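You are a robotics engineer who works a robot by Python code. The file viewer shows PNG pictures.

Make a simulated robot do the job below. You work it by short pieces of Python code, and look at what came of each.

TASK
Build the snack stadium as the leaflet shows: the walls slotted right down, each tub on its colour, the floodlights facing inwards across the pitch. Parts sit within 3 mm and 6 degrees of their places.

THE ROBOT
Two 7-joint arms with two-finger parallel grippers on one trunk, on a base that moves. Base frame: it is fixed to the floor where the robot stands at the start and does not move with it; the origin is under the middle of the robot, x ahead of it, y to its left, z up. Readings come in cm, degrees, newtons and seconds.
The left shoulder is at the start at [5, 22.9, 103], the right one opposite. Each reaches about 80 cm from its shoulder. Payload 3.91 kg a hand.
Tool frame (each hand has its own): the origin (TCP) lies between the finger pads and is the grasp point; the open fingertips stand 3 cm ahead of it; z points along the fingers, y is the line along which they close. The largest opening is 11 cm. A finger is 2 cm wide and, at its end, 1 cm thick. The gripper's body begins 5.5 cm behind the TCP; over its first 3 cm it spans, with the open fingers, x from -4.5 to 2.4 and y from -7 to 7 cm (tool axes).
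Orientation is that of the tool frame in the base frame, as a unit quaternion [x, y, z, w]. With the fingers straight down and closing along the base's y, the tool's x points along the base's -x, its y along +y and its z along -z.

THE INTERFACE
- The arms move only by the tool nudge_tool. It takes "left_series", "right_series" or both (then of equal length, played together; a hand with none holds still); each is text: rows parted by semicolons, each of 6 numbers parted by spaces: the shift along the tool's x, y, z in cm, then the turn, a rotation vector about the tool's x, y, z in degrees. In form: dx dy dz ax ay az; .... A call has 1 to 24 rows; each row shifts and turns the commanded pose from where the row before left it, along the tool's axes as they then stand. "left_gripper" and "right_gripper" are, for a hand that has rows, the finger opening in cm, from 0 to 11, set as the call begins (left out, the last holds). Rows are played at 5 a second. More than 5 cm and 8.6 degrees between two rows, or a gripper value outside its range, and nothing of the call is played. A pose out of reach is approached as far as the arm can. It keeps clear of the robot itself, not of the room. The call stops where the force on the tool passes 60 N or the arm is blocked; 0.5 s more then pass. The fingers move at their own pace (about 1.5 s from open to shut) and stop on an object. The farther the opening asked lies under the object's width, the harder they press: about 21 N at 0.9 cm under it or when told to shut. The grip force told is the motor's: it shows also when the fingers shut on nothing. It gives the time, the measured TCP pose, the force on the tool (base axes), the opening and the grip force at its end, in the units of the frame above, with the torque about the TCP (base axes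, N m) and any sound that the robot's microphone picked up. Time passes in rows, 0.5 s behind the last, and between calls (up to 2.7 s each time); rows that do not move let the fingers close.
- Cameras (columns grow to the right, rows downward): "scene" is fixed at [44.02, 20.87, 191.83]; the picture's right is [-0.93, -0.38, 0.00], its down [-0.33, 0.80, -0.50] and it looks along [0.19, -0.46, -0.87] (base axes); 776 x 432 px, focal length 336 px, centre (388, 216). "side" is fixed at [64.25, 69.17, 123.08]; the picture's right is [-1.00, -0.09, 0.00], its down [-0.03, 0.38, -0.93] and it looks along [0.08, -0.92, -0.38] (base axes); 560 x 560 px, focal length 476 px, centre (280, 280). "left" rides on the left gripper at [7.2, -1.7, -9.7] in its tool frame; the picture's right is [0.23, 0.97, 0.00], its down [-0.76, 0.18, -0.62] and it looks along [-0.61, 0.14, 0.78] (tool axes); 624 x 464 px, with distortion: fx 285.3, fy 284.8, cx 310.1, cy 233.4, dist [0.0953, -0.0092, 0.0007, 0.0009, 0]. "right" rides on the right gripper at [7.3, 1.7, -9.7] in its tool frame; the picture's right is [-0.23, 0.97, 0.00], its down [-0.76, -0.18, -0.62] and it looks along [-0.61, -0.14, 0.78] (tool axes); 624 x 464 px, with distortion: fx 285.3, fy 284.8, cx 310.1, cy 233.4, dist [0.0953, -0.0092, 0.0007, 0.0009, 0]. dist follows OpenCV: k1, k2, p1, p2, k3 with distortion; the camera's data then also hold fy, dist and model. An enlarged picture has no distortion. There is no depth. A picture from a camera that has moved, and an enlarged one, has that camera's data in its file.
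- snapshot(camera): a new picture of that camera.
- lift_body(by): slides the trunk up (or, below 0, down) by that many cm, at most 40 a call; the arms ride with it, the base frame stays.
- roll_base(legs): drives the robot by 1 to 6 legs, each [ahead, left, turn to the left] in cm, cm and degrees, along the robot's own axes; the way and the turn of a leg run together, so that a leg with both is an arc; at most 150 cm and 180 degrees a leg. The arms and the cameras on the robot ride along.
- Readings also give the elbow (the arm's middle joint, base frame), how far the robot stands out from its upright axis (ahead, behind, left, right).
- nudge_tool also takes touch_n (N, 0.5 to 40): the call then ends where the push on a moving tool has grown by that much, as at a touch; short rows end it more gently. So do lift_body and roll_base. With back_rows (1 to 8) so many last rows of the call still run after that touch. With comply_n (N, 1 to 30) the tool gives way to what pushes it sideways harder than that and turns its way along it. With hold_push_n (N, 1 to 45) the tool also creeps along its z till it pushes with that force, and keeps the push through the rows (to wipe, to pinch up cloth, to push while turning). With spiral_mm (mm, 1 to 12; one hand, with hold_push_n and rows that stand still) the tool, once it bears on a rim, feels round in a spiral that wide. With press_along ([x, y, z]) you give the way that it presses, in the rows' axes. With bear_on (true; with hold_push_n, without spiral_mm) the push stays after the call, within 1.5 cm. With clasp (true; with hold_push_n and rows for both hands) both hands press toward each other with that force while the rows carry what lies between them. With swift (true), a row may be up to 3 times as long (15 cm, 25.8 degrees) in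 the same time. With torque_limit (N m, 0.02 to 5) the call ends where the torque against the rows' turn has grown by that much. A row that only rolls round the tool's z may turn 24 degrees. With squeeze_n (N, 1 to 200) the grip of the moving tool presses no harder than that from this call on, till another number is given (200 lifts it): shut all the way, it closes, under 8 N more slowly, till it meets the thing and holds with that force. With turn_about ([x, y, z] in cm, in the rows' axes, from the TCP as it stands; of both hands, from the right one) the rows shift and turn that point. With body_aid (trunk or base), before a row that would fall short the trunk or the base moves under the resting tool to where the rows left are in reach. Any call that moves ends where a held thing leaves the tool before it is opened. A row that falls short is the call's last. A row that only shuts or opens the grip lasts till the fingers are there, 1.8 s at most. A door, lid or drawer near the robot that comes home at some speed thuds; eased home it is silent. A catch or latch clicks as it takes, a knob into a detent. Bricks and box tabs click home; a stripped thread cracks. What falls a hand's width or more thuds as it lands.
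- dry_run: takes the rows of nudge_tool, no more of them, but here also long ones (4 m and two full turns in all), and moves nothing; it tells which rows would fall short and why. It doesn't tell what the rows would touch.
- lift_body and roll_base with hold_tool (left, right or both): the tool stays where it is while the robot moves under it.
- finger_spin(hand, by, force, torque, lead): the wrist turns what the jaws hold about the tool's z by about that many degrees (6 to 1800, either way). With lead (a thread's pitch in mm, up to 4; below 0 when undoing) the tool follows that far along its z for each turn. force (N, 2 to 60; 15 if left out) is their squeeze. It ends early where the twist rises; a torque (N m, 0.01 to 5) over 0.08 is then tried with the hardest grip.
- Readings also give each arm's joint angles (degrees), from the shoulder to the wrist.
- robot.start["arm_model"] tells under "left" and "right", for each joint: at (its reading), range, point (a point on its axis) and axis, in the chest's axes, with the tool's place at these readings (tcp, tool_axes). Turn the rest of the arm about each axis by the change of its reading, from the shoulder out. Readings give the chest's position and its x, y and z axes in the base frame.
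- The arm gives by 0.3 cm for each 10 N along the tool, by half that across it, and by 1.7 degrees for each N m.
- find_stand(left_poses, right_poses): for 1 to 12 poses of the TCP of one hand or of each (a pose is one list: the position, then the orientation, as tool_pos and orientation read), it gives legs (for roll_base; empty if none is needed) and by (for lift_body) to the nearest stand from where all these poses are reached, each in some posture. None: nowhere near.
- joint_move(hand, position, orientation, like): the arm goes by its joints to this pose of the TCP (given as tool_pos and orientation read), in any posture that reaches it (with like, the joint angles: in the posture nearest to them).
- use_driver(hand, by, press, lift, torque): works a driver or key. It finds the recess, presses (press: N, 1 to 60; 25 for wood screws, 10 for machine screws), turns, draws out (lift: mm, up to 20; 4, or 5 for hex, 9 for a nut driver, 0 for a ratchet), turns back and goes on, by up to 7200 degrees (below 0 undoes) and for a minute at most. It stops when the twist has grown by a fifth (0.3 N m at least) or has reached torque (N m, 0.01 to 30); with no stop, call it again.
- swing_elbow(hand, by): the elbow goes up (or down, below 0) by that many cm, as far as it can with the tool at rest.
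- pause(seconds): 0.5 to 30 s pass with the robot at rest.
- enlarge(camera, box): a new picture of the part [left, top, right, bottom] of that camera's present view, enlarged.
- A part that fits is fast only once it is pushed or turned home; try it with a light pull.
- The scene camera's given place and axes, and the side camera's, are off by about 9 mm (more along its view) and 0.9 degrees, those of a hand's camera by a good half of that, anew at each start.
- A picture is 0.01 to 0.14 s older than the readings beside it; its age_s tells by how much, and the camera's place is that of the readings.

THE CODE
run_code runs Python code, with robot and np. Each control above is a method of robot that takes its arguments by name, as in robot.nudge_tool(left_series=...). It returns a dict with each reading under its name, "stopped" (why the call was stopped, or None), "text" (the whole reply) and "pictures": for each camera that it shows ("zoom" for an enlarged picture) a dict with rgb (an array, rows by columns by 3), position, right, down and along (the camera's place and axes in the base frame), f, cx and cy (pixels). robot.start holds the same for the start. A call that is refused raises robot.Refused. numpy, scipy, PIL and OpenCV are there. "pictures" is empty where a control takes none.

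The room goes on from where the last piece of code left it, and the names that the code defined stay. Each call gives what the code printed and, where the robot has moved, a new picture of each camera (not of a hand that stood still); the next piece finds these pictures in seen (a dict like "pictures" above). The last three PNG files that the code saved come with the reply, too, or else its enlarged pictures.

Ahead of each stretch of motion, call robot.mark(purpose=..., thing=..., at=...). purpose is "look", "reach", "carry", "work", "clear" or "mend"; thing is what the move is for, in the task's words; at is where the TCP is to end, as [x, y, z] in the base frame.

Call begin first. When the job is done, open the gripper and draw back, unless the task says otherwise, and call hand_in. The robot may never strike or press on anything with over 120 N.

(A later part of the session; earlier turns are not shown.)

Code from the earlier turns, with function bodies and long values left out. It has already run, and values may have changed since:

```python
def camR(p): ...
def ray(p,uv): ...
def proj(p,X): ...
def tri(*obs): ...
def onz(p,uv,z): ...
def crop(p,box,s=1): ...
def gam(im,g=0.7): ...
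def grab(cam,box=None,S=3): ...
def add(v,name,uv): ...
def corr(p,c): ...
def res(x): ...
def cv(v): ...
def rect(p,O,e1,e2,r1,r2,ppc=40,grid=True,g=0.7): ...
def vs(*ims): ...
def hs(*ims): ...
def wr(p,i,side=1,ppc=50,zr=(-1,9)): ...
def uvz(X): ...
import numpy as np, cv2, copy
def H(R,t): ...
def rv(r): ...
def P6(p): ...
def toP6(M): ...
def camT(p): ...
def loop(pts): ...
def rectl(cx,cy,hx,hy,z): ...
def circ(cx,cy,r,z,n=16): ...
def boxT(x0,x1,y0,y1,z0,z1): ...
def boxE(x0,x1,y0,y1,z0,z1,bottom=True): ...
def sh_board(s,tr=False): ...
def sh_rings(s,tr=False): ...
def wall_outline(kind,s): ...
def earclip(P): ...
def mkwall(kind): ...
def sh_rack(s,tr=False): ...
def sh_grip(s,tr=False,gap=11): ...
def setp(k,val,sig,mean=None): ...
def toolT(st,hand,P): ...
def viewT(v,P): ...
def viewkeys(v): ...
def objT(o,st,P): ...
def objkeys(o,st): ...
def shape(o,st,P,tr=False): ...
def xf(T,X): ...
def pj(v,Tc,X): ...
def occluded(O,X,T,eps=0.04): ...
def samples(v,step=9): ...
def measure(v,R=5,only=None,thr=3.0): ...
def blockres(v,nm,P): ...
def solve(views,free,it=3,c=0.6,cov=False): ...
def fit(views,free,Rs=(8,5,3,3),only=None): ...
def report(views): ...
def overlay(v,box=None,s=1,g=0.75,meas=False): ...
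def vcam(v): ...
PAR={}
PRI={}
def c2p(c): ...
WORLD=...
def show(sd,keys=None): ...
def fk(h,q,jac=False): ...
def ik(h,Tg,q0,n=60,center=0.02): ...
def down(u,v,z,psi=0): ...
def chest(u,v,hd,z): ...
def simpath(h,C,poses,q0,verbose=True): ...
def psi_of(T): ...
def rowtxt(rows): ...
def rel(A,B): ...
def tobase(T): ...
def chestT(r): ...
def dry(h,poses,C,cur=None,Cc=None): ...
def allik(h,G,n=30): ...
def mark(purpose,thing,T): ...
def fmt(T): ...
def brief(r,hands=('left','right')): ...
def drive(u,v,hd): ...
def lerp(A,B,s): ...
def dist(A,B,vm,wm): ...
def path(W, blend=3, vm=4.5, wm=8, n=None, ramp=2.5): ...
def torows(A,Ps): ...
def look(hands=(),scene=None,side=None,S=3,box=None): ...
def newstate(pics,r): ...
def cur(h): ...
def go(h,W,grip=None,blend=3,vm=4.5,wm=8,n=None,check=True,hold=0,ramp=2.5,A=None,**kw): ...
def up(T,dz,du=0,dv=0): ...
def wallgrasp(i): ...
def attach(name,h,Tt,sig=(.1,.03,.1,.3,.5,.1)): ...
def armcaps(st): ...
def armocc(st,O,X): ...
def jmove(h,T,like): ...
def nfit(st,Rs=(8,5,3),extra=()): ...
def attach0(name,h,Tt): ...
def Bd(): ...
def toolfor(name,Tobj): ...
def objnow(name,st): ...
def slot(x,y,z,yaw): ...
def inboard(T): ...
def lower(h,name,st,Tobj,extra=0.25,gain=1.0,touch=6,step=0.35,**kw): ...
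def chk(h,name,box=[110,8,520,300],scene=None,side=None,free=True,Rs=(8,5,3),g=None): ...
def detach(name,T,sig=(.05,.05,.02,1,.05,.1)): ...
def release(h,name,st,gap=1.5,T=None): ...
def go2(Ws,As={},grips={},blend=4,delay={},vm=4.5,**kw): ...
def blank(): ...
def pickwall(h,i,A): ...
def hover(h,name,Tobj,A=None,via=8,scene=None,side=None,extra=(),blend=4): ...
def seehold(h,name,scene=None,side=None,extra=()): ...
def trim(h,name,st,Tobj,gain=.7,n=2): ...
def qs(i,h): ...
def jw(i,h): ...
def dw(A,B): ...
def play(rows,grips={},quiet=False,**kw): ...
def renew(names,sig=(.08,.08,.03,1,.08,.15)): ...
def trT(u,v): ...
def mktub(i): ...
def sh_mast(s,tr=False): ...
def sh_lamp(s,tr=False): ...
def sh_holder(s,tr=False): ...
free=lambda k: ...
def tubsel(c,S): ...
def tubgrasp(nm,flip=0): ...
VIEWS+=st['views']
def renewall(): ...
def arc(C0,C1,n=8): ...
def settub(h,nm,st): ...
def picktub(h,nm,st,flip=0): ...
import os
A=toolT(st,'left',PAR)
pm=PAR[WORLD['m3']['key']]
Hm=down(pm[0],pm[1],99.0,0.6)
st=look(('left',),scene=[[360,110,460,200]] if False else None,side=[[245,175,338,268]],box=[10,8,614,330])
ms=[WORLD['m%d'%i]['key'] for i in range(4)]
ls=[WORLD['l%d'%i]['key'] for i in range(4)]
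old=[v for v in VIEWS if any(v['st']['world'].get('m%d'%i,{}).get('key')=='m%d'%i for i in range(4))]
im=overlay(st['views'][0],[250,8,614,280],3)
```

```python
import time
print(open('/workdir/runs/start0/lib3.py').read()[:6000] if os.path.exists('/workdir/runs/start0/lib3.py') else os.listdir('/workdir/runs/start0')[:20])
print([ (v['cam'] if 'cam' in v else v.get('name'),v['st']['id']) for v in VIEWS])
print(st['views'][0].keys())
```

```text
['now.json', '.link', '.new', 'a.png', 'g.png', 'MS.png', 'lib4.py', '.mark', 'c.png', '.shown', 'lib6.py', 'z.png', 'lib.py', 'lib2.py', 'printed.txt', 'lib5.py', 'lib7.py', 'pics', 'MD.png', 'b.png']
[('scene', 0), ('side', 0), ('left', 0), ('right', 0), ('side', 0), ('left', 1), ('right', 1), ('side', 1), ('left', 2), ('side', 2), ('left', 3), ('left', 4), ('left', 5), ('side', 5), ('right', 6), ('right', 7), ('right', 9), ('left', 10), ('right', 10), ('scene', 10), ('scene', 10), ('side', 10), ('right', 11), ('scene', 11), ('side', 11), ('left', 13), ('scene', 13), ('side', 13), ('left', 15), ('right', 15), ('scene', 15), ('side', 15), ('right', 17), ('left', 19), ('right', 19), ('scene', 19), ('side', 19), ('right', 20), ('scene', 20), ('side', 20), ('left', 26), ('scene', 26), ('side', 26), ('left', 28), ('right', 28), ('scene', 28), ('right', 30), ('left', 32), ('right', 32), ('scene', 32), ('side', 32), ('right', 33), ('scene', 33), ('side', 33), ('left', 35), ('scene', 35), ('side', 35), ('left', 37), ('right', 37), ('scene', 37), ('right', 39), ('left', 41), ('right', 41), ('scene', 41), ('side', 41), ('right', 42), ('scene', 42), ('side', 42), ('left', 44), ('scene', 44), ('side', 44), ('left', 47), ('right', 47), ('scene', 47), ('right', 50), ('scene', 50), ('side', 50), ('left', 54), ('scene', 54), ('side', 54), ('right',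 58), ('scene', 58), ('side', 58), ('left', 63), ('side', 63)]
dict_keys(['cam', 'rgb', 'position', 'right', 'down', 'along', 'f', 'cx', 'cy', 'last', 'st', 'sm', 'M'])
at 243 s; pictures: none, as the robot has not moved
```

```python
mv=[v for v in VIEWS if any(k in v.get('M',{}) for k in ms+ls)]
print([(v['cam'],v['st']['id'],[k for k in ms+ls if k in v['M']]) for v in mv])
t0=time.time()
ids={v['st']['id'] for v in mv}|{st['id']}
sd=fit(mv+st['views'],lambda k:k in ms+ls or k in('s_mast',) or k=='n_left_%d'%st['id'],(5,3,3))
print(time.time()-t0); report(st['views']); print(PAR['n_left_%d'%st['id']])
for k in ms+ls: print(k,PAR[k], sd[k] if k in sd else '')
print(PAR['s_mast'])
im=overlay(st['views'][0],[250,8,614,280],3); im.save('a.png')
```

```text
[('scene', 0, ['m0', 'm1', 'm2', 'm3', 'l0', 'l1', 'l2', 'l3']), ('side', 0, ['m0', 'm1', 'm2', 'm3', 'l0', 'l1', 'l2', 'l3']), ('left', 0, ['m0', 'l0', 'l1']), ('left', 1, ['m0', 'm1', 'm2', 'l0', 'l1', 'l2']), ('right', 1, ['m0', 'm1', 'm2', 'm3', 'l0', 'l1', 'l2', 'l3']), ('right', 6, ['m0', 'm1', 'l0', 'l3']), ('left', 10, ['m2', 'l0', 'l1', 'l2', 'l3']), ('right', 10, ['m2', 'l2', 'l3']), ('scene', 10, ['m2', 'm3', 'l3']), ('scene', 10, ['m2', 'm3', 'l1', 'l2', 'l3']), ('side', 10, ['m3', 'l1', 'l2', 'l3']), ('right', 15, ['l1', 'l3']), ('scene', 15, ['l3']), ('left', 19, ['m2', 'm3', 'l0', 'l1', 'l2', 'l3']), ('right', 19, ['m1', 'l1', 'l2', 'l3']), ('scene', 19, ['m2', 'm3', 'l3']), ('side', 19, ['m3', 'l1', 'l2', 'l3']), ('scene', 20, ['l3']), ('side', 20, ['m3', 'l0', 'l1', 'l2', 'l3']), ('scene', 26, ['l3']), ('right', 28, ['l1', 'l3']), ('scene', 28, ['l3']), ('left', 32, ['l0', 'l1', 'l2', 'l3']), ('right', 32, ['m2', 'l2', 'l3']), ('scene', 32, ['m2', 'm3', 'l3']), ('side', 32, ['m3', 'l1', 'l2', 'l3']),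 ('left', 35, ['l1', 'l2', 'l3']), ('scene', 35, ['l3']), ('right', 37, ['l1', 'l3']), ('scene', 37, ['l3']), ('left', 41, ['m2', 'm3', 'l0', 'l1', 'l2', 'l3']), ('right', 41, ['m3', 'l3']), ('scene', 41, ['m2', 'm3', 'l3']), ('side', 41, ['m3', 'l1', 'l2', 'l3']), ('left', 44, ['l0', 'l1', 'l2', 'l3']), ('scene', 44, ['l3']), ('scene', 47, ['l3']), ('side', 50, ['l3']), ('scene', 54, ['l2', 'l3'])]
31.375584363937378
left 65 board:4/2.40 gripL:65/1.22 w2:35/0.89 w5:71/0.40 m0:129/0.21 l0:46/0.70 m1:115/0.18 l1:47/0.40 m2:98/0.40 l2:55/0.45 m3:71/0.31 l3:54/0.33
side 65 board:2/0.82 holes:41/0.08 gripL:15/0.28 w1:2/0.53 w2:25/0.25 w4:1/0.30 w5:49/0.24 w6:19/0.14 blue:10/0.13 m0:92/0.15 l0:47/0.99 m1:94/0.19 l1:46/0.57 m2:88/0.28 l2:41/0.94 m3:85/0.28 l3:39/0.71
[ 0.083 -0.093  0.058 -0.06   0.149  0.058]
m0 [ 90.957 -22.228  79.208   0.137   0.129   0.682] [0.007 0.01  0.016 0.05  0.034 0.241]
m1 [ 90.939 -28.62   79.202   0.17    0.153   0.383] [0.006 0.008 0.015 0.042 0.033 0.231]
m2 [ 90.927 -35.017  79.196   0.192   0.17    0.058] [0.006 0.007 0.016 0.036 0.033 0.244]
m3 [ 90.921 -41.429  79.194   0.124   0.158   0.183] [0.006 0.006 0.016 0.034 0.03  0.205]
l0 [ 83.964 -22.232  79.226  -0.019  -0.025   0.251] [0.004 0.005 0.005 0.045 0.042 0.091]
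l1 [ 83.959 -28.642  79.22   -0.027  -0.061   0.031] [0.003 0.003 0.003 0.042 0.039 0.075]
l2 [ 83.955 -35.032  79.22   -0.116  -0.09   -0.24 ] [0.003 0.003 0.003 0.04  0.037 0.068]
l3 [ 83.947 -41.438  79.221  -0.025  -0.14    0.069] [0.002 0.002 0.002 0.039 0.035 0.063]
[ 0.599 13.997  0.404  1.692]
at 243 s; pictures: a.png
```

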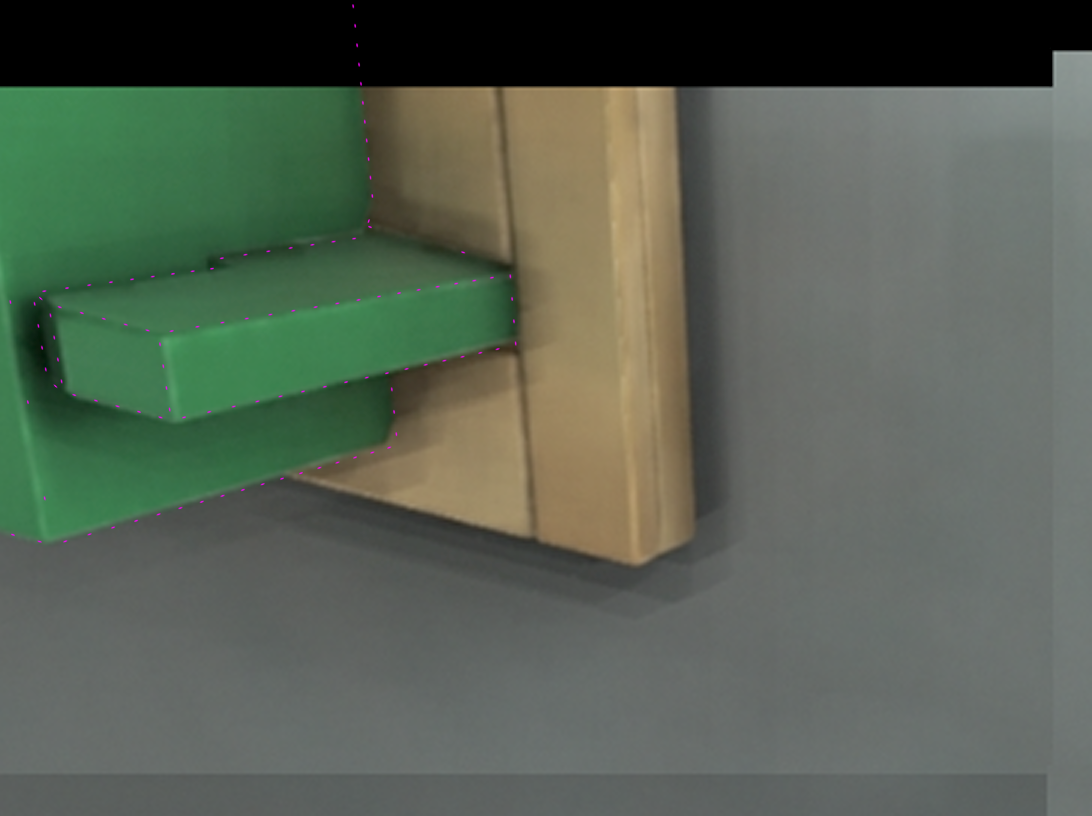

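```python
VIEWS.extend(st['views'])
def mastgrasp(i,z=92.5):
    Tm=P6(PAR[WORLD['m%d'%i]['key']]); p=xf(Tm,np.array([0,0,z-1-Tm[2,3]])); return down(p[0],p[1],z,0.1)
A=toolT(st,'left',PAR); G=mastgrasp(3); print(fmt(A),fmt(G))
dz=A[2,3]-G[2,3]; Hc=lerp(A,up(G,dz),.7)
go('left',[up(Hc,-1.0),up(Hc,-dz)],A=A,vm=1.4,blend=1)
st=look(('left',),side=[[245,175,338,268]],box=[10,8,614,330]); nfit(st); report(st['views']); print(PAR['n_left_%d'%st['id']])
print('tool',fmt(toolT(st,'left',PAR)),'want',fmt(G)); blank()
```

```text
[90.85 -41.31 98.72 | 0.15 0.34 0.60] [90.95 -41.46 92.50 | 0.00 0.00 0.10]
t 244.9 stopped None | chest [ 33.02 -70.01 113.34   0.     0.    -8.77]
  left [90.92 -41.55 92.47 | -0.32 -0.17 0.01] F [-0.7  0.6  0. ] M [0.01 0.03 0.  ] gap 3.14 0.1 q [ 83  55 -82  78  86 -91  32]
  >> left joints allow a turn about the tool's z of: [200.0, -140.0]
  now [90.99 -41.57 92.52 | -0.25 -0.15 0.11] err(tool) [-0.065 -0.159 -0.02   0.291 -0.254  0.143] rows 7
left 66 board:6/1.43 gripL:66/0.95 w2:42/1.56 w5:59/0.95 m0:75/0.26 l0:34/0.79 m1:154/0.41 l1:74/0.59 m2:155/0.33 l2:65/0.75 m3:128/0.44 l3:76/0.62
side 66 board:2/0.81 holes:41/0.09 gripL:23/0.18 w1:2/0.51 w2:25/0.28 w4:1/0.35 w5:49/0.25 w6:19/0.15 blue:10/0.11 m0:90/0.17 l0:49/0.99 m1:93/0.19 l1:46/0.45 m2:88/0.26 l2:41/0.97 m3:62/0.28 l3:39/0.76
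[ 0.031  0.041  0.029  0.009  0.127 -0.066]
tool [90.96 -41.53 92.49 | -0.26 -0.03 0.17] want [90.95 -41.46 92.50 | 0.00 0.00 0.10]
at 245 s; pictures: scene, left, side
```

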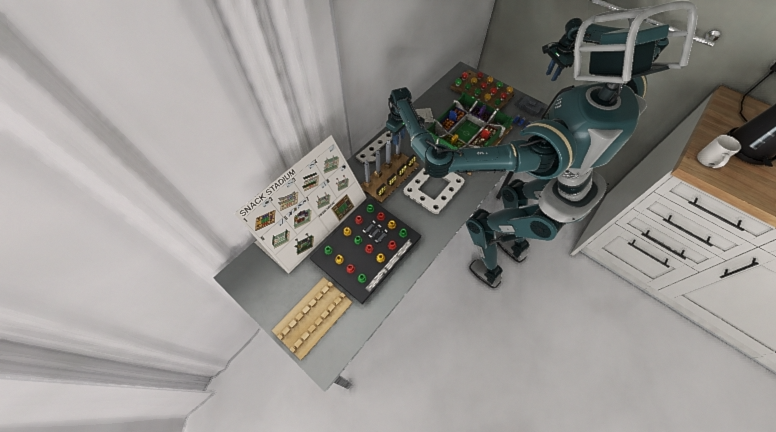

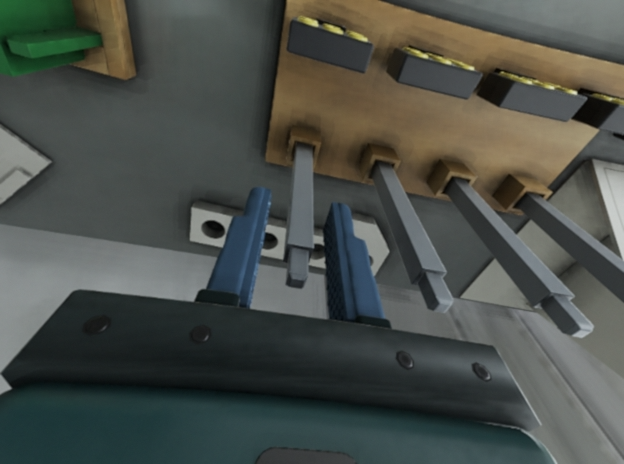

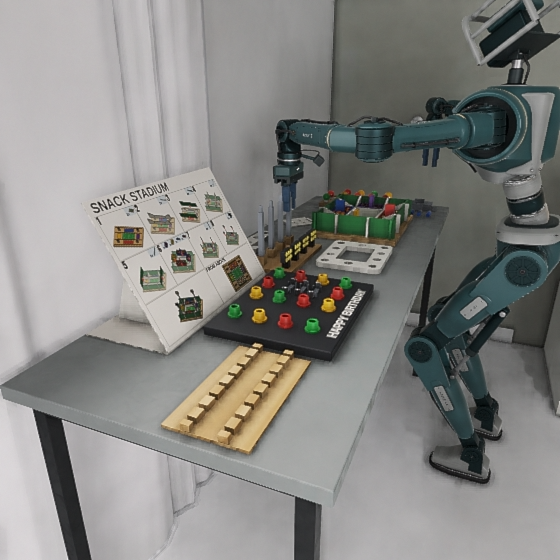

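```python
print(PAR['s_board'])
A=toolT(st,'left',PAR)
play({'left':[np.zeros(6)]},{'left':0})
attach0('m3','left',A)
Tg=slot(8.5,-11.5,3.6,180)
Hv=toolfor('m3',Tg); print(fmt(Hv))
mark('carry','mast',toolfor('m3',slot(8.5,-11.5,0,180)))
r=play({'left':torows(A,[up(A,z) for z in(.4,1.1,2.0,3.2)])},touch_n=15)
```

```text
[ 4.499  7.492  1.994  5.992  8.498  3.492  1.989 11.495  4.995 11.989  0.369 16.508  8.498 11.51   1.146  2.416  0.8    0.     0.   ]
t 245.6 stopped None | chest [ 33.01 -70.01 113.34   0.     0.    -8.77]
  left [90.92 -41.53 92.46 | -0.21 -0.15 0.01] F [-0.1  0.5  0.6] M [ 0.02 -0.02 -0.03] gap 1.18 21.0 q [ 83  55 -82  78  86 -91  32]
  >> left joints allow a turn about the tool's z of: [200.0, -140.0]
h_m3_67 [  0.043   0.    -13.295   0.     -0.184   0.   ]
[84.16 -83.40 96.51 | -0.01 -0.16 -0.05]
t 247.3 stopped None | chest [ 33.01 -70.01 113.34   0.     0.    -8.77]
  left [90.90 -41.62 95.60 | -0.32 -0.17 0.01] F [-0.2  0.2 -0.2] M [ 0.03 -0.01 -0.01] gap 1.17 21.0 q [ 86  55 -81  78  87 -95  32]
  >> left joints allow a turn about the tool's z of: [200.0, -140.0]
at 247 s; pictures: scene, left, side
```

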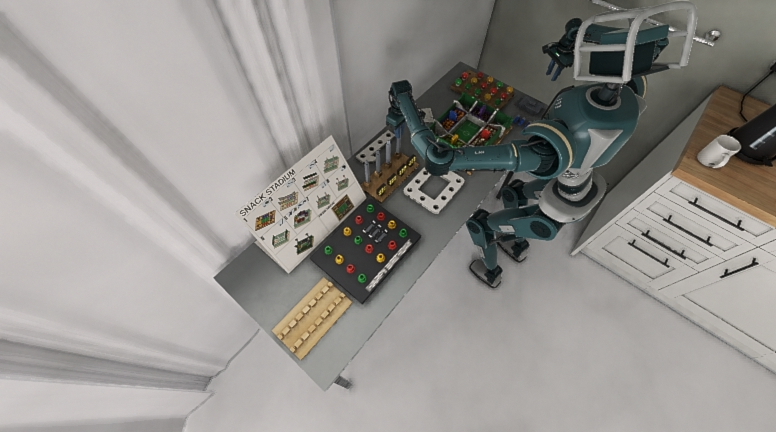

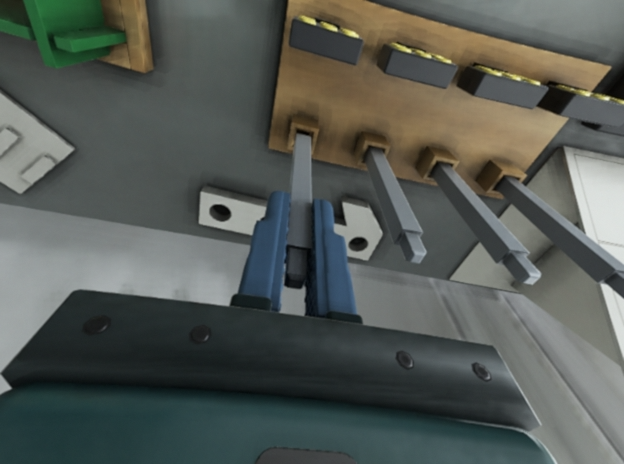

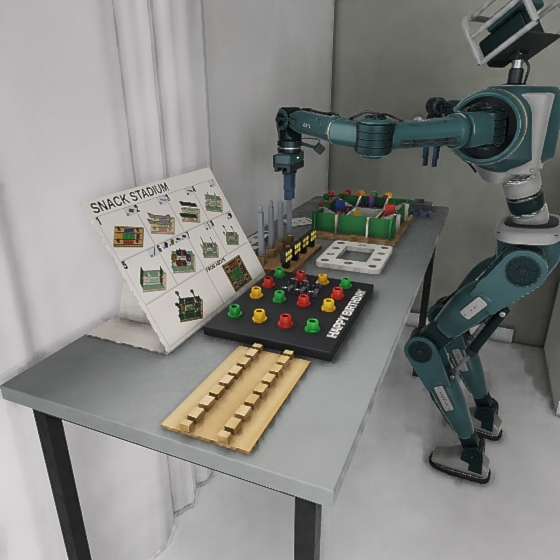

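```python
A=cur('left')
def zat(T,z): return up(T,z-T[2,3])
go('left',[zat(A,103),zat(Hv,103),Hv],A=A,blend=[5,3],vm=3.6,ramp=3.5)
st=seehold('left','m3',side=[[290,160,383,253]],scene=[[405,85,534,157]],extra=renewall())
v=st['views'][0]; Tc=viewT(v,PAR); c=pj(v,Tc,slot(8.5,-11.5,2.4,0)[:3,3]); print(c)
overlay(v,[int(c[0]-120),int(c[1]-90),int(c[0]+120),int(c[1]+110)],4).save('a.png')
```

```text
t 251.2 stopped None | chest [ 32.91 -70.11 112.87  -0.     0.01  -8.77]
  left [84.47 -83.62 96.35 | -0.08 -0.24 0.14] F [ 0.3 -0.  -0.3] M [0.   0.02 0.02] gap 1.17 20.8 q [ 91  -3 -86  57  88 -94  69]
  >> left joints allow a turn about the tool's z of: [240.0, -100.0]
  now [84.42 -83.49 96.43 | -0.00 -0.22 0.21] err(tool) [-0.257 -0.082  0.087 -0.01  -0.056 -0.264] rows 18
left 67 board:156/0.13 gripL:43/0.31 w1:154/0.18 w2:29/0.23 w4:118/0.15 w5:211/0.27 w6:215/0.32 w7:65/0.33 blue:122/0.46 yellow:34/0.28 purple:62/0.71 m3:120/0.43
scene 67 board:23/0.31 w0:25/0.18 w1:57/0.22 w2:89/0.38 w3:32/0.14 w4:1/0.07 w5:63/0.11 w6:56/0.10 blue:35/0.40 yellow:21/0.54 red:3/0.41 l3:4/0.14
side 67 board:5/0.25 holes:52/0.08 gripL:10/0.17 w1:2/0.35 w2:64/0.52 w3:36/0.08 w4:3/0.20 w5:58/0.19 w6:59/0.14 w7:1/0.46 blue:29/0.14 yellow:9/0.19 purple:36/0.41 l0:2/0.02 l1:25/1.22 l2:34/1.04 m3:40/0.18 l3:38/0.59
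h_m3_67 [  0.02   -0.014 -13.277  -0.09   -0.199  -0.015] n [ 0.039  0.069 -0.001  0.144 -0.073 -0.011]
m3 in board [   8.765  -11.546    3.532    0.045    0.113 -179.735]
[880.158 379.246]
at 251 s; pictures: scene, left, side, a.png
```

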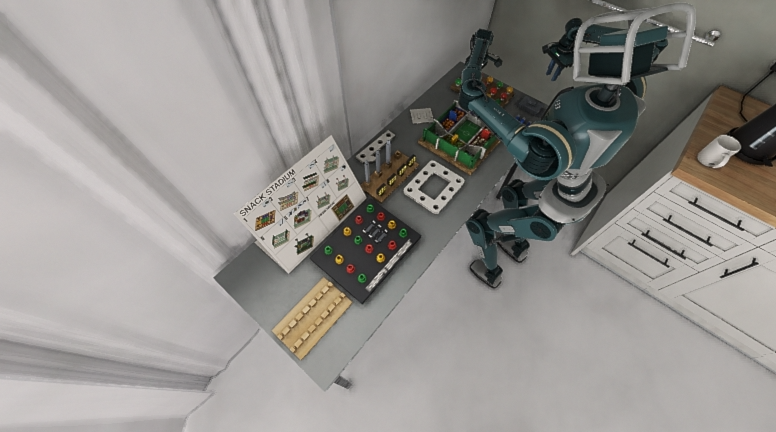

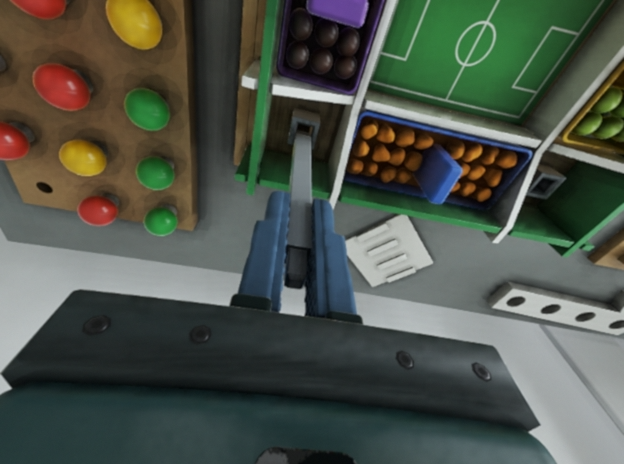

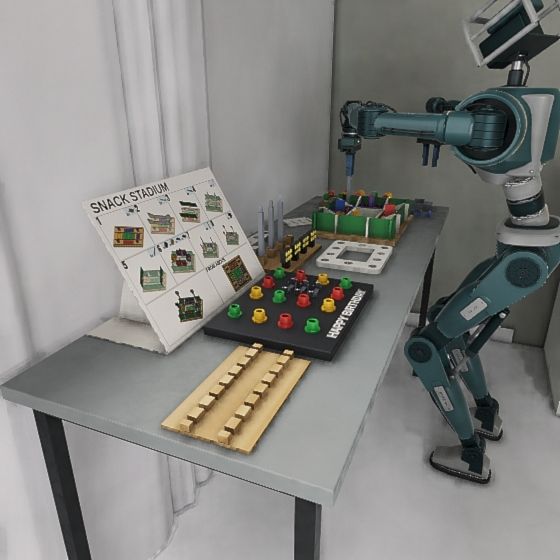

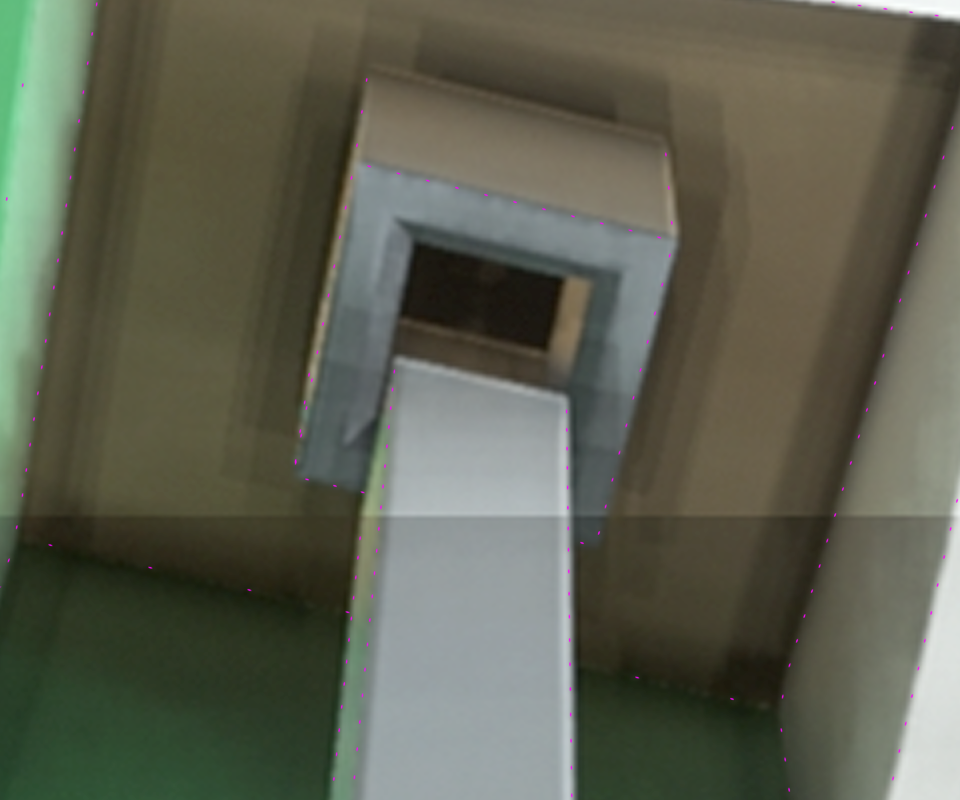

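```python
lower('left','m3',st,slot(8.5,-11.51,0,180),gain=.8,step=.3,touch=5,extra=.35)
st=chk('left','m3',box=[10,8,614,300],g=(.03,.02,.05,.2,.4,.1)); blank()
```

```text
t 254.1 stopped None | chest [ 32.86 -70.1  112.88  -0.01  -0.03  -8.77]
  left [84.09 -83.36 92.87 | -0.19 -0.26 0.14] F [-0.7 -0.7  5. ] M [-0.03  0.12  0.  ] gap 1.17 21.3 q [ 87  -2 -87  58  86 -91  69]
  >> left joints allow a turn about the tool's z of: [240.0, -100.0]
left 68 board:148/0.21 gripL:43/0.42 w1:135/0.21 w2:25/0.21 w4:125/0.14 w5:186/0.31 w6:216/0.26 w7:67/0.32 blue:127/0.71 yellow:13/0.31 purple:72/0.93 m3:101/0.44
h_m3_68 [  0.029  -0.012 -13.28   -0.078  -0.239  -0.029] n [ 0.047 -0.027 -0.015  0.082 -0.056 -0.02 ]
m3 in board [   8.441  -11.501    0.011    0.108    0.141 -179.768]
at 254 s; pictures: scene, left, side
```

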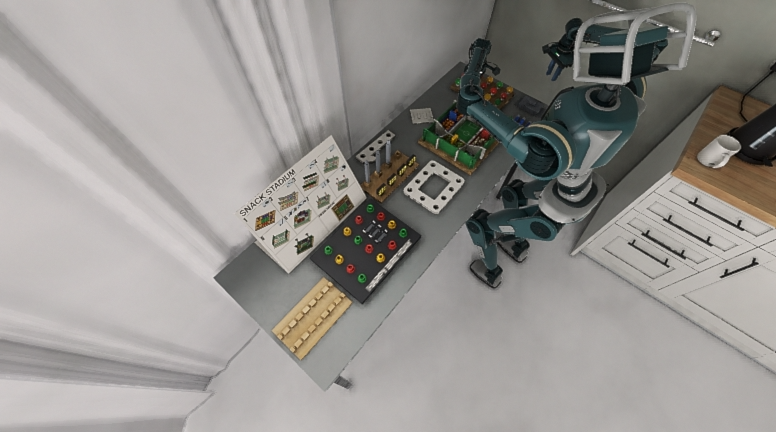

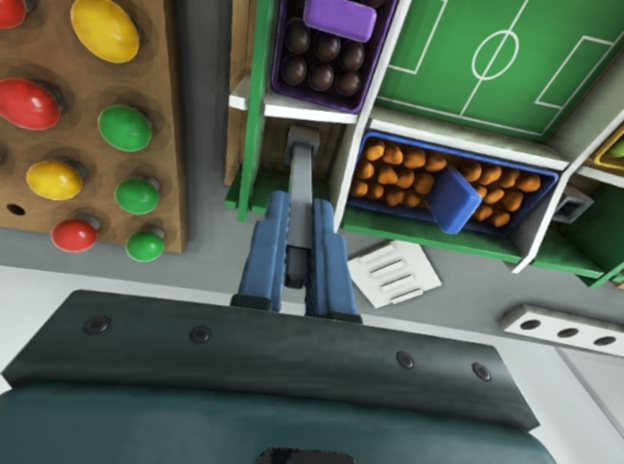

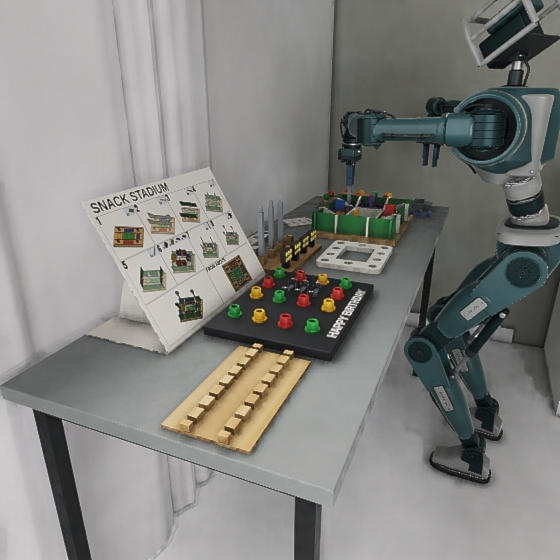

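```python
def setmast(nm,st):
    T=objnow(nm,st); release('left',nm,st,gap=3.2,T=T); PRI[WORLD[nm]['key']][1][:]=[.06,.06,.03,1.5,1.5,2]
def tomast(i,A,via=[]):
    G=mastgrasp(i); Hm=zat(G,99.0); mark('reach','mast',G)
    go('left',[zat(A,102.5)]+via+[zat(Hm,101.5),Hm],A=A,blend=[3.5]+[4]*len(via)+[2],vm=4,ramp=3)
    st=look(('left',),side=[[245,175,338,268],[290,160,383,253]],box=[10,8,614,330]); 
    return st
A=toolT(st,'left',PAR); mark('clear','mast',zat(A,101))
setmast('m3',st)
st=tomast(2,A)
nfit(st,(8,5,3),[WORLD['m3']['key']]); report(st['views']); print(PAR['n_left_%d'%st['id']]); print(inboard(P6(PAR[WORLD['m3']['key']])))
print(fmt(toolT(st,'left',PAR)),fmt(mastgrasp(2))); blank()
```

```text
t 255.3 stopped None | chest [ 32.9  -70.11 112.87   0.     0.    -8.77]
  left [84.10 -83.36 92.87 | -0.19 -0.26 0.14] F [-0.1 -0.8 -0.5] M [ 0.01 -0.01 -0.04] gap 3.23 0.0 q [ 87  -2 -87  58  86 -91  69]
  >> left joints allow a turn about the tool's z of: [240.0, -100.0]
t 259.3 stopped None | chest [ 32.95 -70.05 113.12   0.     0.    -8.77]
  left [91.19 -35.03 98.84 | 0.40 0.41 -0.45] F [-0.3  0.1 -0.5] M [-0.04 -0.03  0.03] gap 3.23 0.1 q [ 89  58 -80  72  86 -99  22]
  >> left joints allow a turn about the tool's z of: [190.0, -150.0]
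  now [91.23 -35.11 98.86 | 0.36 0.40 -0.39] err(tool) [-0.263 -0.052  0.136 -0.366  0.398  0.487] rows 18
left 69 board:3/1.52 rings:16/0.11 gripL:72/0.93 w2:13/1.02 w5:14/0.46 m0:116/0.35 l0:60/0.62 m1:96/0.32 l1:55/0.66 m2:80/0.67 l2:50/0.38 l3:33/0.65
side 69 board:2/0.65 holes:41/0.09 gripL:14/0.36 w1:2/0.45 w2:25/0.42 w4:1/0.24 w5:50/0.23 w6:19/0.07 blue:10/0.10 m0:86/0.14 l0:46/1.02 m1:91/0.23 l1:46/0.59 m2:88/0.28 l2:41/0.97 l3:39/0.65
side 69 board:5/0.09 holes:52/0.09 w1:2/0.41 w2:63/0.55 w3:36/0.07 w4:3/0.21 w5:58/0.23 w6:59/0.15 w7:1/0.49 blue:30/0.14 yellow:9/0.32 purple:36/0.46 l0:1/0.01 l1:25/1.09 l2:35/1.05 m3:58/0.12 l3:38/0.60
[ 0.065 -0.002  0.024 -0.118  0.067 -0.054]
[  8.454 -11.495   0.005   0.412   0.245 179.195]
[91.16 -35.11 98.84 | 0.48 0.47 -0.33] [90.96 -35.06 92.50 | 0.00 0.00 0.10]
at 259 s; pictures: scene, left, side
```

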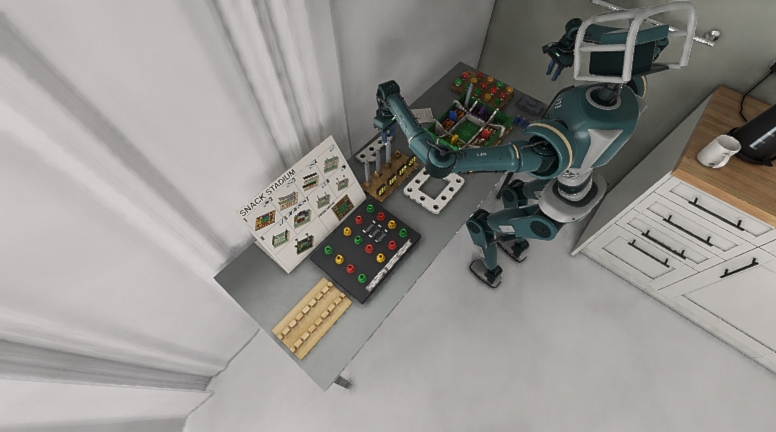

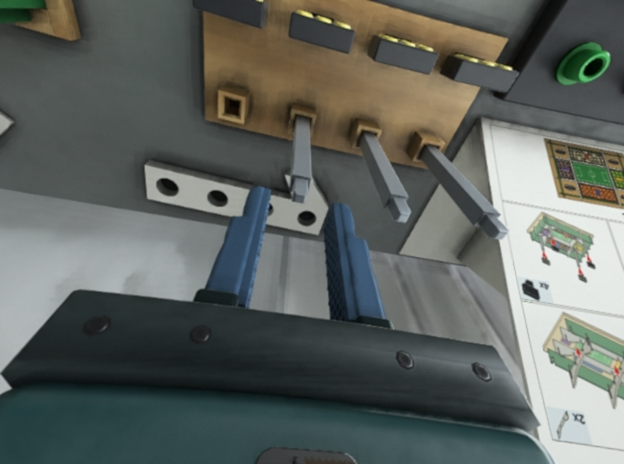

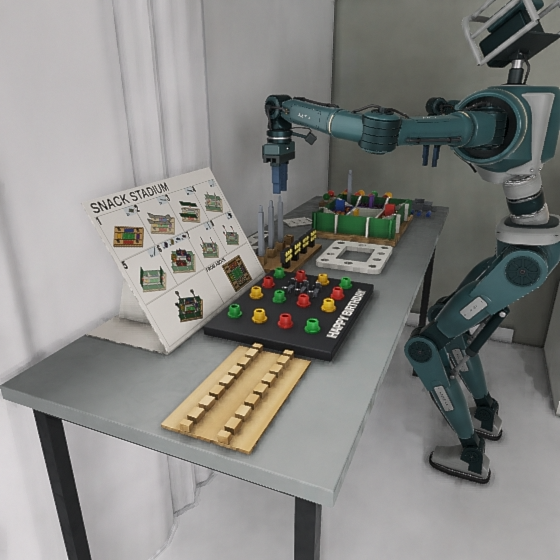

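```python
def downmast(i,st,gain=.7):
    A=toolT(st,'left',PAR); G=mastgrasp(i); dz=A[2,3]-G[2,3]; Hc=lerp(A,up(G,dz),gain)
    go('left',[up(Hc,-1.0),up(Hc,-dz)],A=A,vm=1.4,blend=1)
    st=look(('left',),side=[[245,175,338,268]],box=[10,8,614,330]); nfit(st); report(st['views']); print(PAR['n_left_%d'%st['id']])
    T=toolT(st,'left',PAR); print('tool',fmt(T),'want',fmt(G)); blank(); return st,rel(G,T)
def takemast(i,st,x,y,via=[],side=[[290,160,383,253]]):
    nm='m%d'%i; A=toolT(st,'left',PAR)
    play({'left':[np.zeros(6)]},{'left':0}); attach0(nm,'left',A)
    Hv=toolfor(nm,slot(x,y,3.6,180)); mark('carry','mast',toolfor(nm,slot(x,y,0,180)))
    r=play({'left':torows(A,[up(A,z) for z in(.4,1.1,2.0,3.2)])},touch_n=15)
    if r['stopped']: return None
    A=cur('left'); go('left',[zat(A,103)]+via+[zat(Hv,103),Hv],A=A,blend=[5]+[5]*len(via)+[3],vm=3.6,ramp=3.5)
    st=seehold('left',nm,side=side,scene=[[405,85,534,157]],extra=renewall())
    v=st['views'][0]; Tc=viewT(v,PAR); c=pj(v,Tc,slot(x,y,2.4,0)[:3,3])
    overlay(v,[int(c[0]-120),int(c[1]-90),int(c[0]+120),int(c[1]+110)],3).save('a.png'); return st
st,e=downmast(2,st); print(e)
```

```text
t 261.2 stopped None | chest [ 32.94 -70.06 113.12   0.01   0.    -8.77]
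  left [91.16 -35.07 92.57 | 0.00 0.00 0.01] F [-0.2 -0.5  0.2] M [-0.01 -0.    0.  ] gap 3.23 0.0 q [ 82  59 -80  73  85 -91  22]
  >> left joints allow a turn about the tool's z of: [190.0, -150.0]
  now [91.20 -35.09 92.55 | -0.01 -0.02 0.16] err(tool) [-0.177 -0.013 -0.055  0.157 -0.158 -0.188] rows 7
left 70 gripL:74/0.76 m0:160/0.43 l0:77/0.74 m1:155/0.42 l1:68/0.90 m2:129/0.59 l2:72/0.51 l3:45/0.45
side 70 board:2/0.62 holes:41/0.09 gripL:19/0.52 w1:1/0.44 w2:25/0.43 w4:1/0.24 w5:50/0.19 w6:20/0.09 blue:10/0.15 m0:89/0.13 l0:48/0.99 m1:91/0.18 l1:46/0.60 m2:70/0.32 l2:41/0.96 l3:39/0.63
[ 0.028 -0.008 -0.045 -0.084  0.115  0.025]
tool [91.17 -35.10 92.60 | 0.07 0.10 0.13] want [90.96 -35.06 92.50 | 0.00 0.00 0.10]
[-0.209 -0.038 -0.099 -0.073  0.096 -0.033]
at 261 s; pictures: scene, left, side
```

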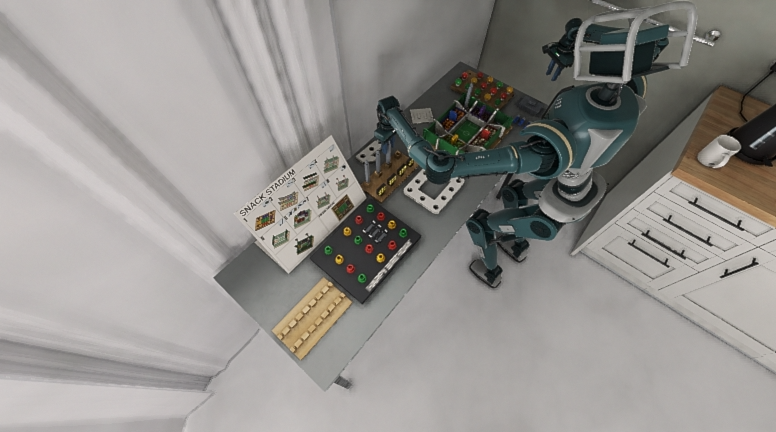

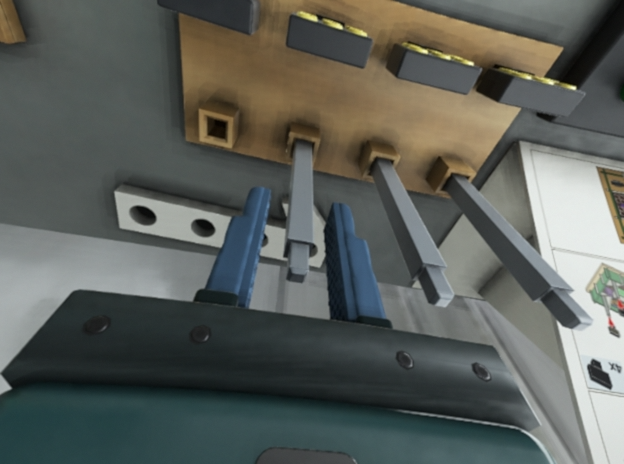

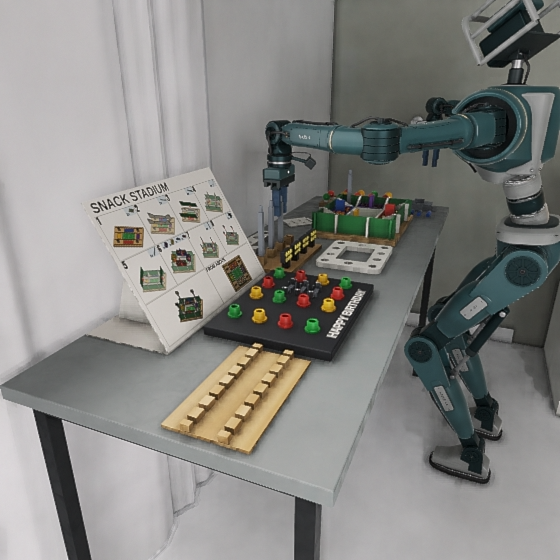

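```python
st=takemast(2,st,-8.5,-11.5,side=[[330,160,423,253]])
```

```text
t 261.9 stopped None | chest [ 32.95 -70.05 113.12   0.     0.    -8.77]
  left [91.16 -35.05 92.56 | 0.00 0.00 0.01] F [-0.7  0.5  0.5] M [ 0.03  0.01 -0.02] gap 1.13 20.9 q [ 82  59 -80  73  85 -91  22]
  >> left joints allow a turn about the tool's z of: [190.0, -150.0]
h_m2_71 [  0.223   0.    -13.403   0.     -0.073   0.   ]
t 263.7 stopped None | chest [ 33.04 -70.15 112.88   0.     0.    -8.77]
  left [91.15 -35.06 95.75 | 0.00 0.00 0.01] F [ 0.2 -0.   0. ] M [ 0.04 -0.03 -0.03] gap 1.12 21.1 q [ 88  60 -82  73  87 -95  23]
  >> left joints allow a turn about the tool's z of: [190.0, -150.0]
t 268.3 stopped None | chest [ 33.1  -70.11 113.1   -0.     0.01  -8.77]
  left [67.49 -83.44 96.52 | 0.00 0.00 0.12] F [-0.6  0.2 -0.6] M [ 0.01 -0.03  0.05] gap 1.12 20.9 q [ 91   2 -87  96  92 -93 103]
  >> left joints allow a turn about the tool's z of: [270.0, -70.0]
  now [67.53 -83.42 96.53 | 0.05 -0.05 0.14] err(tool) [-0.155 -0.051  0.101 -0.057  0.002 -0.194] rows 22
left 71 board:120/0.44 holes:32/0.16 gripL:43/1.11 w0:200/0.24 w1:180/0.16 w2:58/0.38 w3:169/0.15 w4:117/0.14 w5:6/0.23 w6:100/0.27 w7:78/0.30 blue:29/0.13 yellow:67/0.63 purple:2/0.90 red:43/0.67 m2:125/0.34 l3:5/0.09
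scene 71 board:21/0.35 w0:22/0.21 w1:53/0.19 w2:89/0.68 w3:30/0.16 w5:55/0.10 w6:52/0.14 blue:24/0.41 yellow:22/0.56 red:1/1.48 l3:4/0.14
side 71 board:11/0.18 holes:64/0.10 w0:49/0.28 w1:3/0.12 w2:53/0.49 w3:46/0.10 w4:8/0.10 w5:15/0.23 w6:59/0.08 w7:2/0.26 blue:29/0.21 yellow:9/0.13 purple:39/0.26 red:15/0.16 m2:17/0.21 m3:55/0.14
h_m2_71 [  0.223   0.007 -13.359  -0.032  -0.023  -0.006] n [ 0.049  0.029  0.016  0.032 -0.017 -0.047]
m2 in board [  -8.366  -11.524    3.527   -0.057    0.066 -179.731]
at 268 s; pictures: scene, left, side, a.png
```

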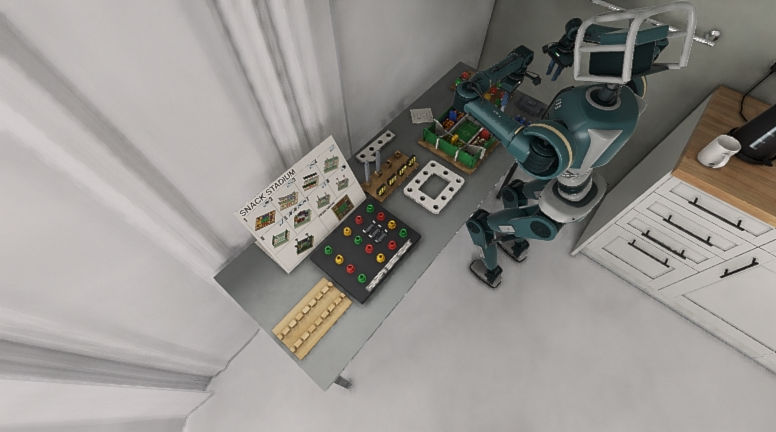

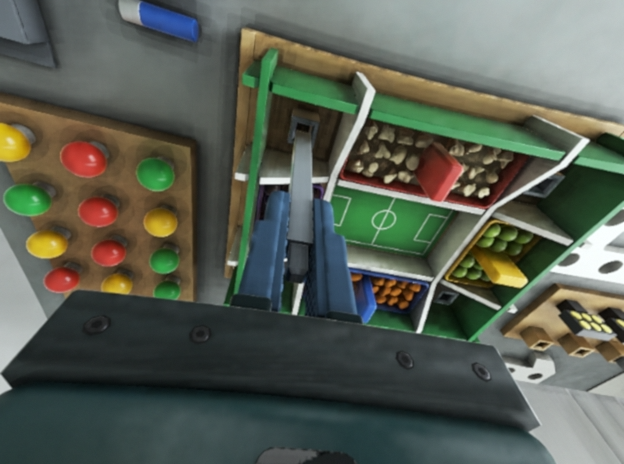

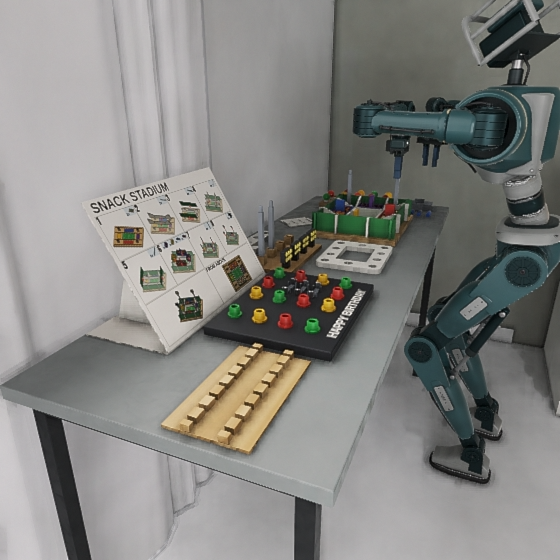

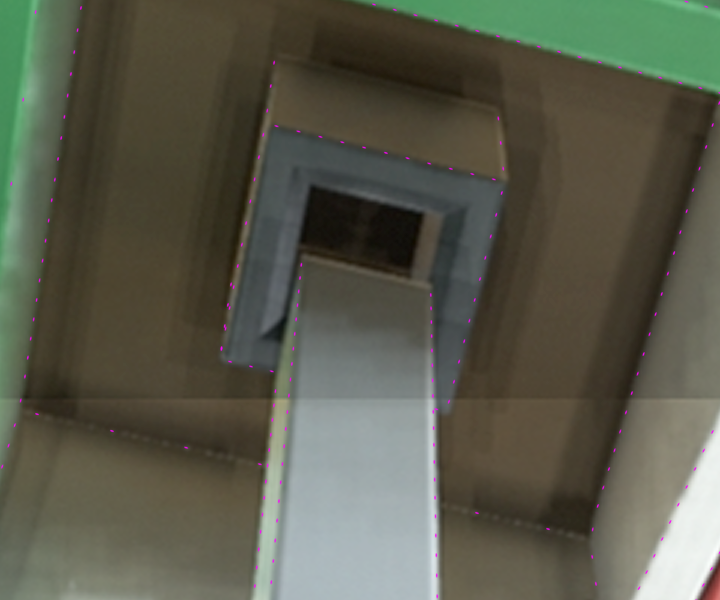

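```python
lower('left','m2',st,slot(-8.5,-11.51,0,180),gain=.6,step=.3,touch=5,extra=.35)
st=chk('left','m2',box=[10,8,614,300],g=(.03,.02,.05,.2,.4,.1)); blank()
```

```text
t 271.7 stopped stopped in row 13 (left hand): the force on the tool changed by as much as was asked; the commanded pose now lies on the row's line, as far along as the tool got | chest [ 33.09 -70.1  113.09  -0.01  -0.    -8.77]
  left [67.24 -83.53 93.00 | 0.02 -0.11 -0.45] F [-0.2  0.3  1. ] M [ 0.02 -0.03 -0.01] gap 1.12 20.6 q [ 88   2 -90  96  88 -90 103]
  >> left joints allow a turn about the tool's z of: [270.0, -70.0] / stopped in row 13 (left hand): the force on the tool changed by as much as was asked; the commanded pose now lies on the row's line, as far along as the tool got
left 72 board:104/0.46 holes:2/0.06 gripL:43/1.49 w0:199/0.21 w1:199/0.24 w2:25/0.40 w3:165/0.19 w4:118/0.21 w6:54/0.43 w7:82/0.31 blue:2/0.54 yellow:47/0.57 red:46/1.17 m2:104/0.29
h_m2_72 [  0.228   0.002 -13.413   0.002  -0.23   -0.005] n [-0.019  0.087 -0.064  0.035 -0.051 -0.019]
m2 in board [ -8.557 -11.55   -0.039  -0.007  -0.098 179.749]
at 272 s; pictures: scene, left, side
```

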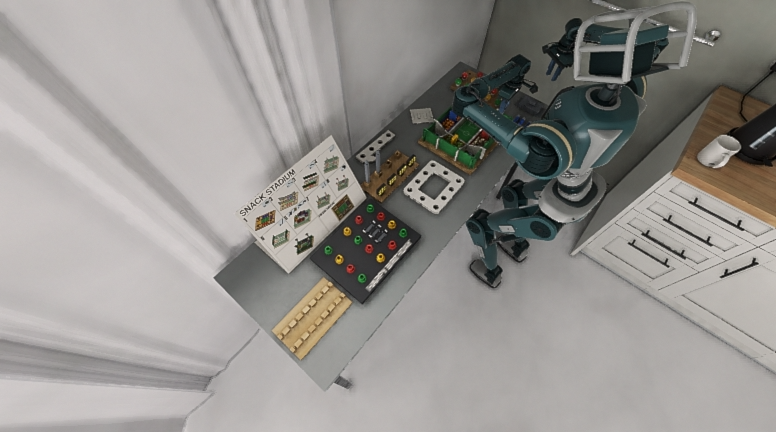

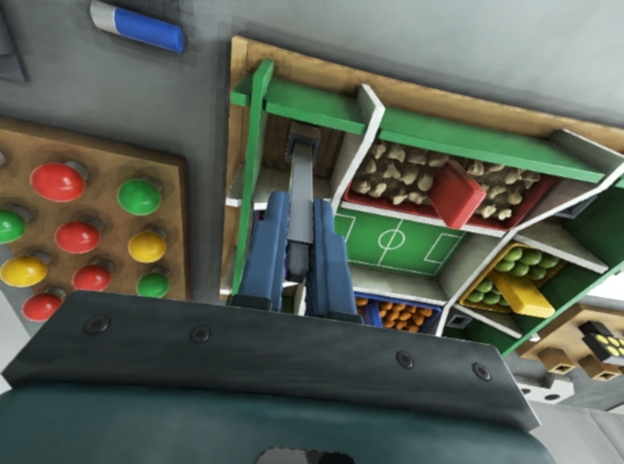

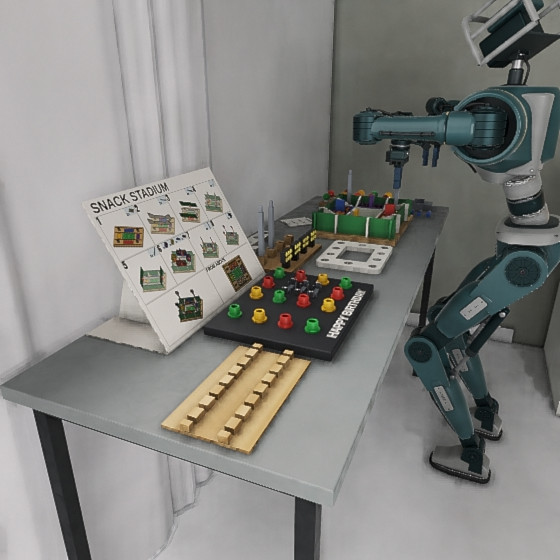

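```python
def ray(cam,px):
    p=robot.snapshot(camera=cam)['pictures'][cam]; Tc=camT(p)@P6(PAR['c_'+cam])
    d=Tc[:3,:3]@np.array([(px[0]-p['cx'])/p['f'],(px[1]-p['cy'])/p['f'],1]); return Tc[:3,3],d/np.linalg.norm(d)
def tri(rs):
    Am=sum(np.eye(3)-np.outer(d,d) for o,d in rs); b=sum((np.eye(3)-np.outer(d,d))@o for o,d in rs); X=np.linalg.solve(Am,b)
    return X,[np.linalg.norm(np.cross(X-o,d)) for o,d in rs]
print(tri([ray('scene',(331,135)),ray('side',(208,167))]))
print(tri([ray('scene',(365,196)),ray('side',(265,272))]))
print(tri([ray('scene',(235,212)),ray('side',(83,199))]))
```

```text
(array([102.667, -17.25 , 104.534]), [np.float64(0.0649604487945535), np.float64(0.06496044879460526)])
(array([ 88.087, -17.331,  79.18 ]), [np.float64(0.31287535994902954), np.float64(0.31287535994903554)])
(array([102.603,  24.08 , 104.995]), [np.float64(0.045681156057925276), np.float64(0.045681156057944344)])
at 272 s; pictures: none, as the robot has not moved
```

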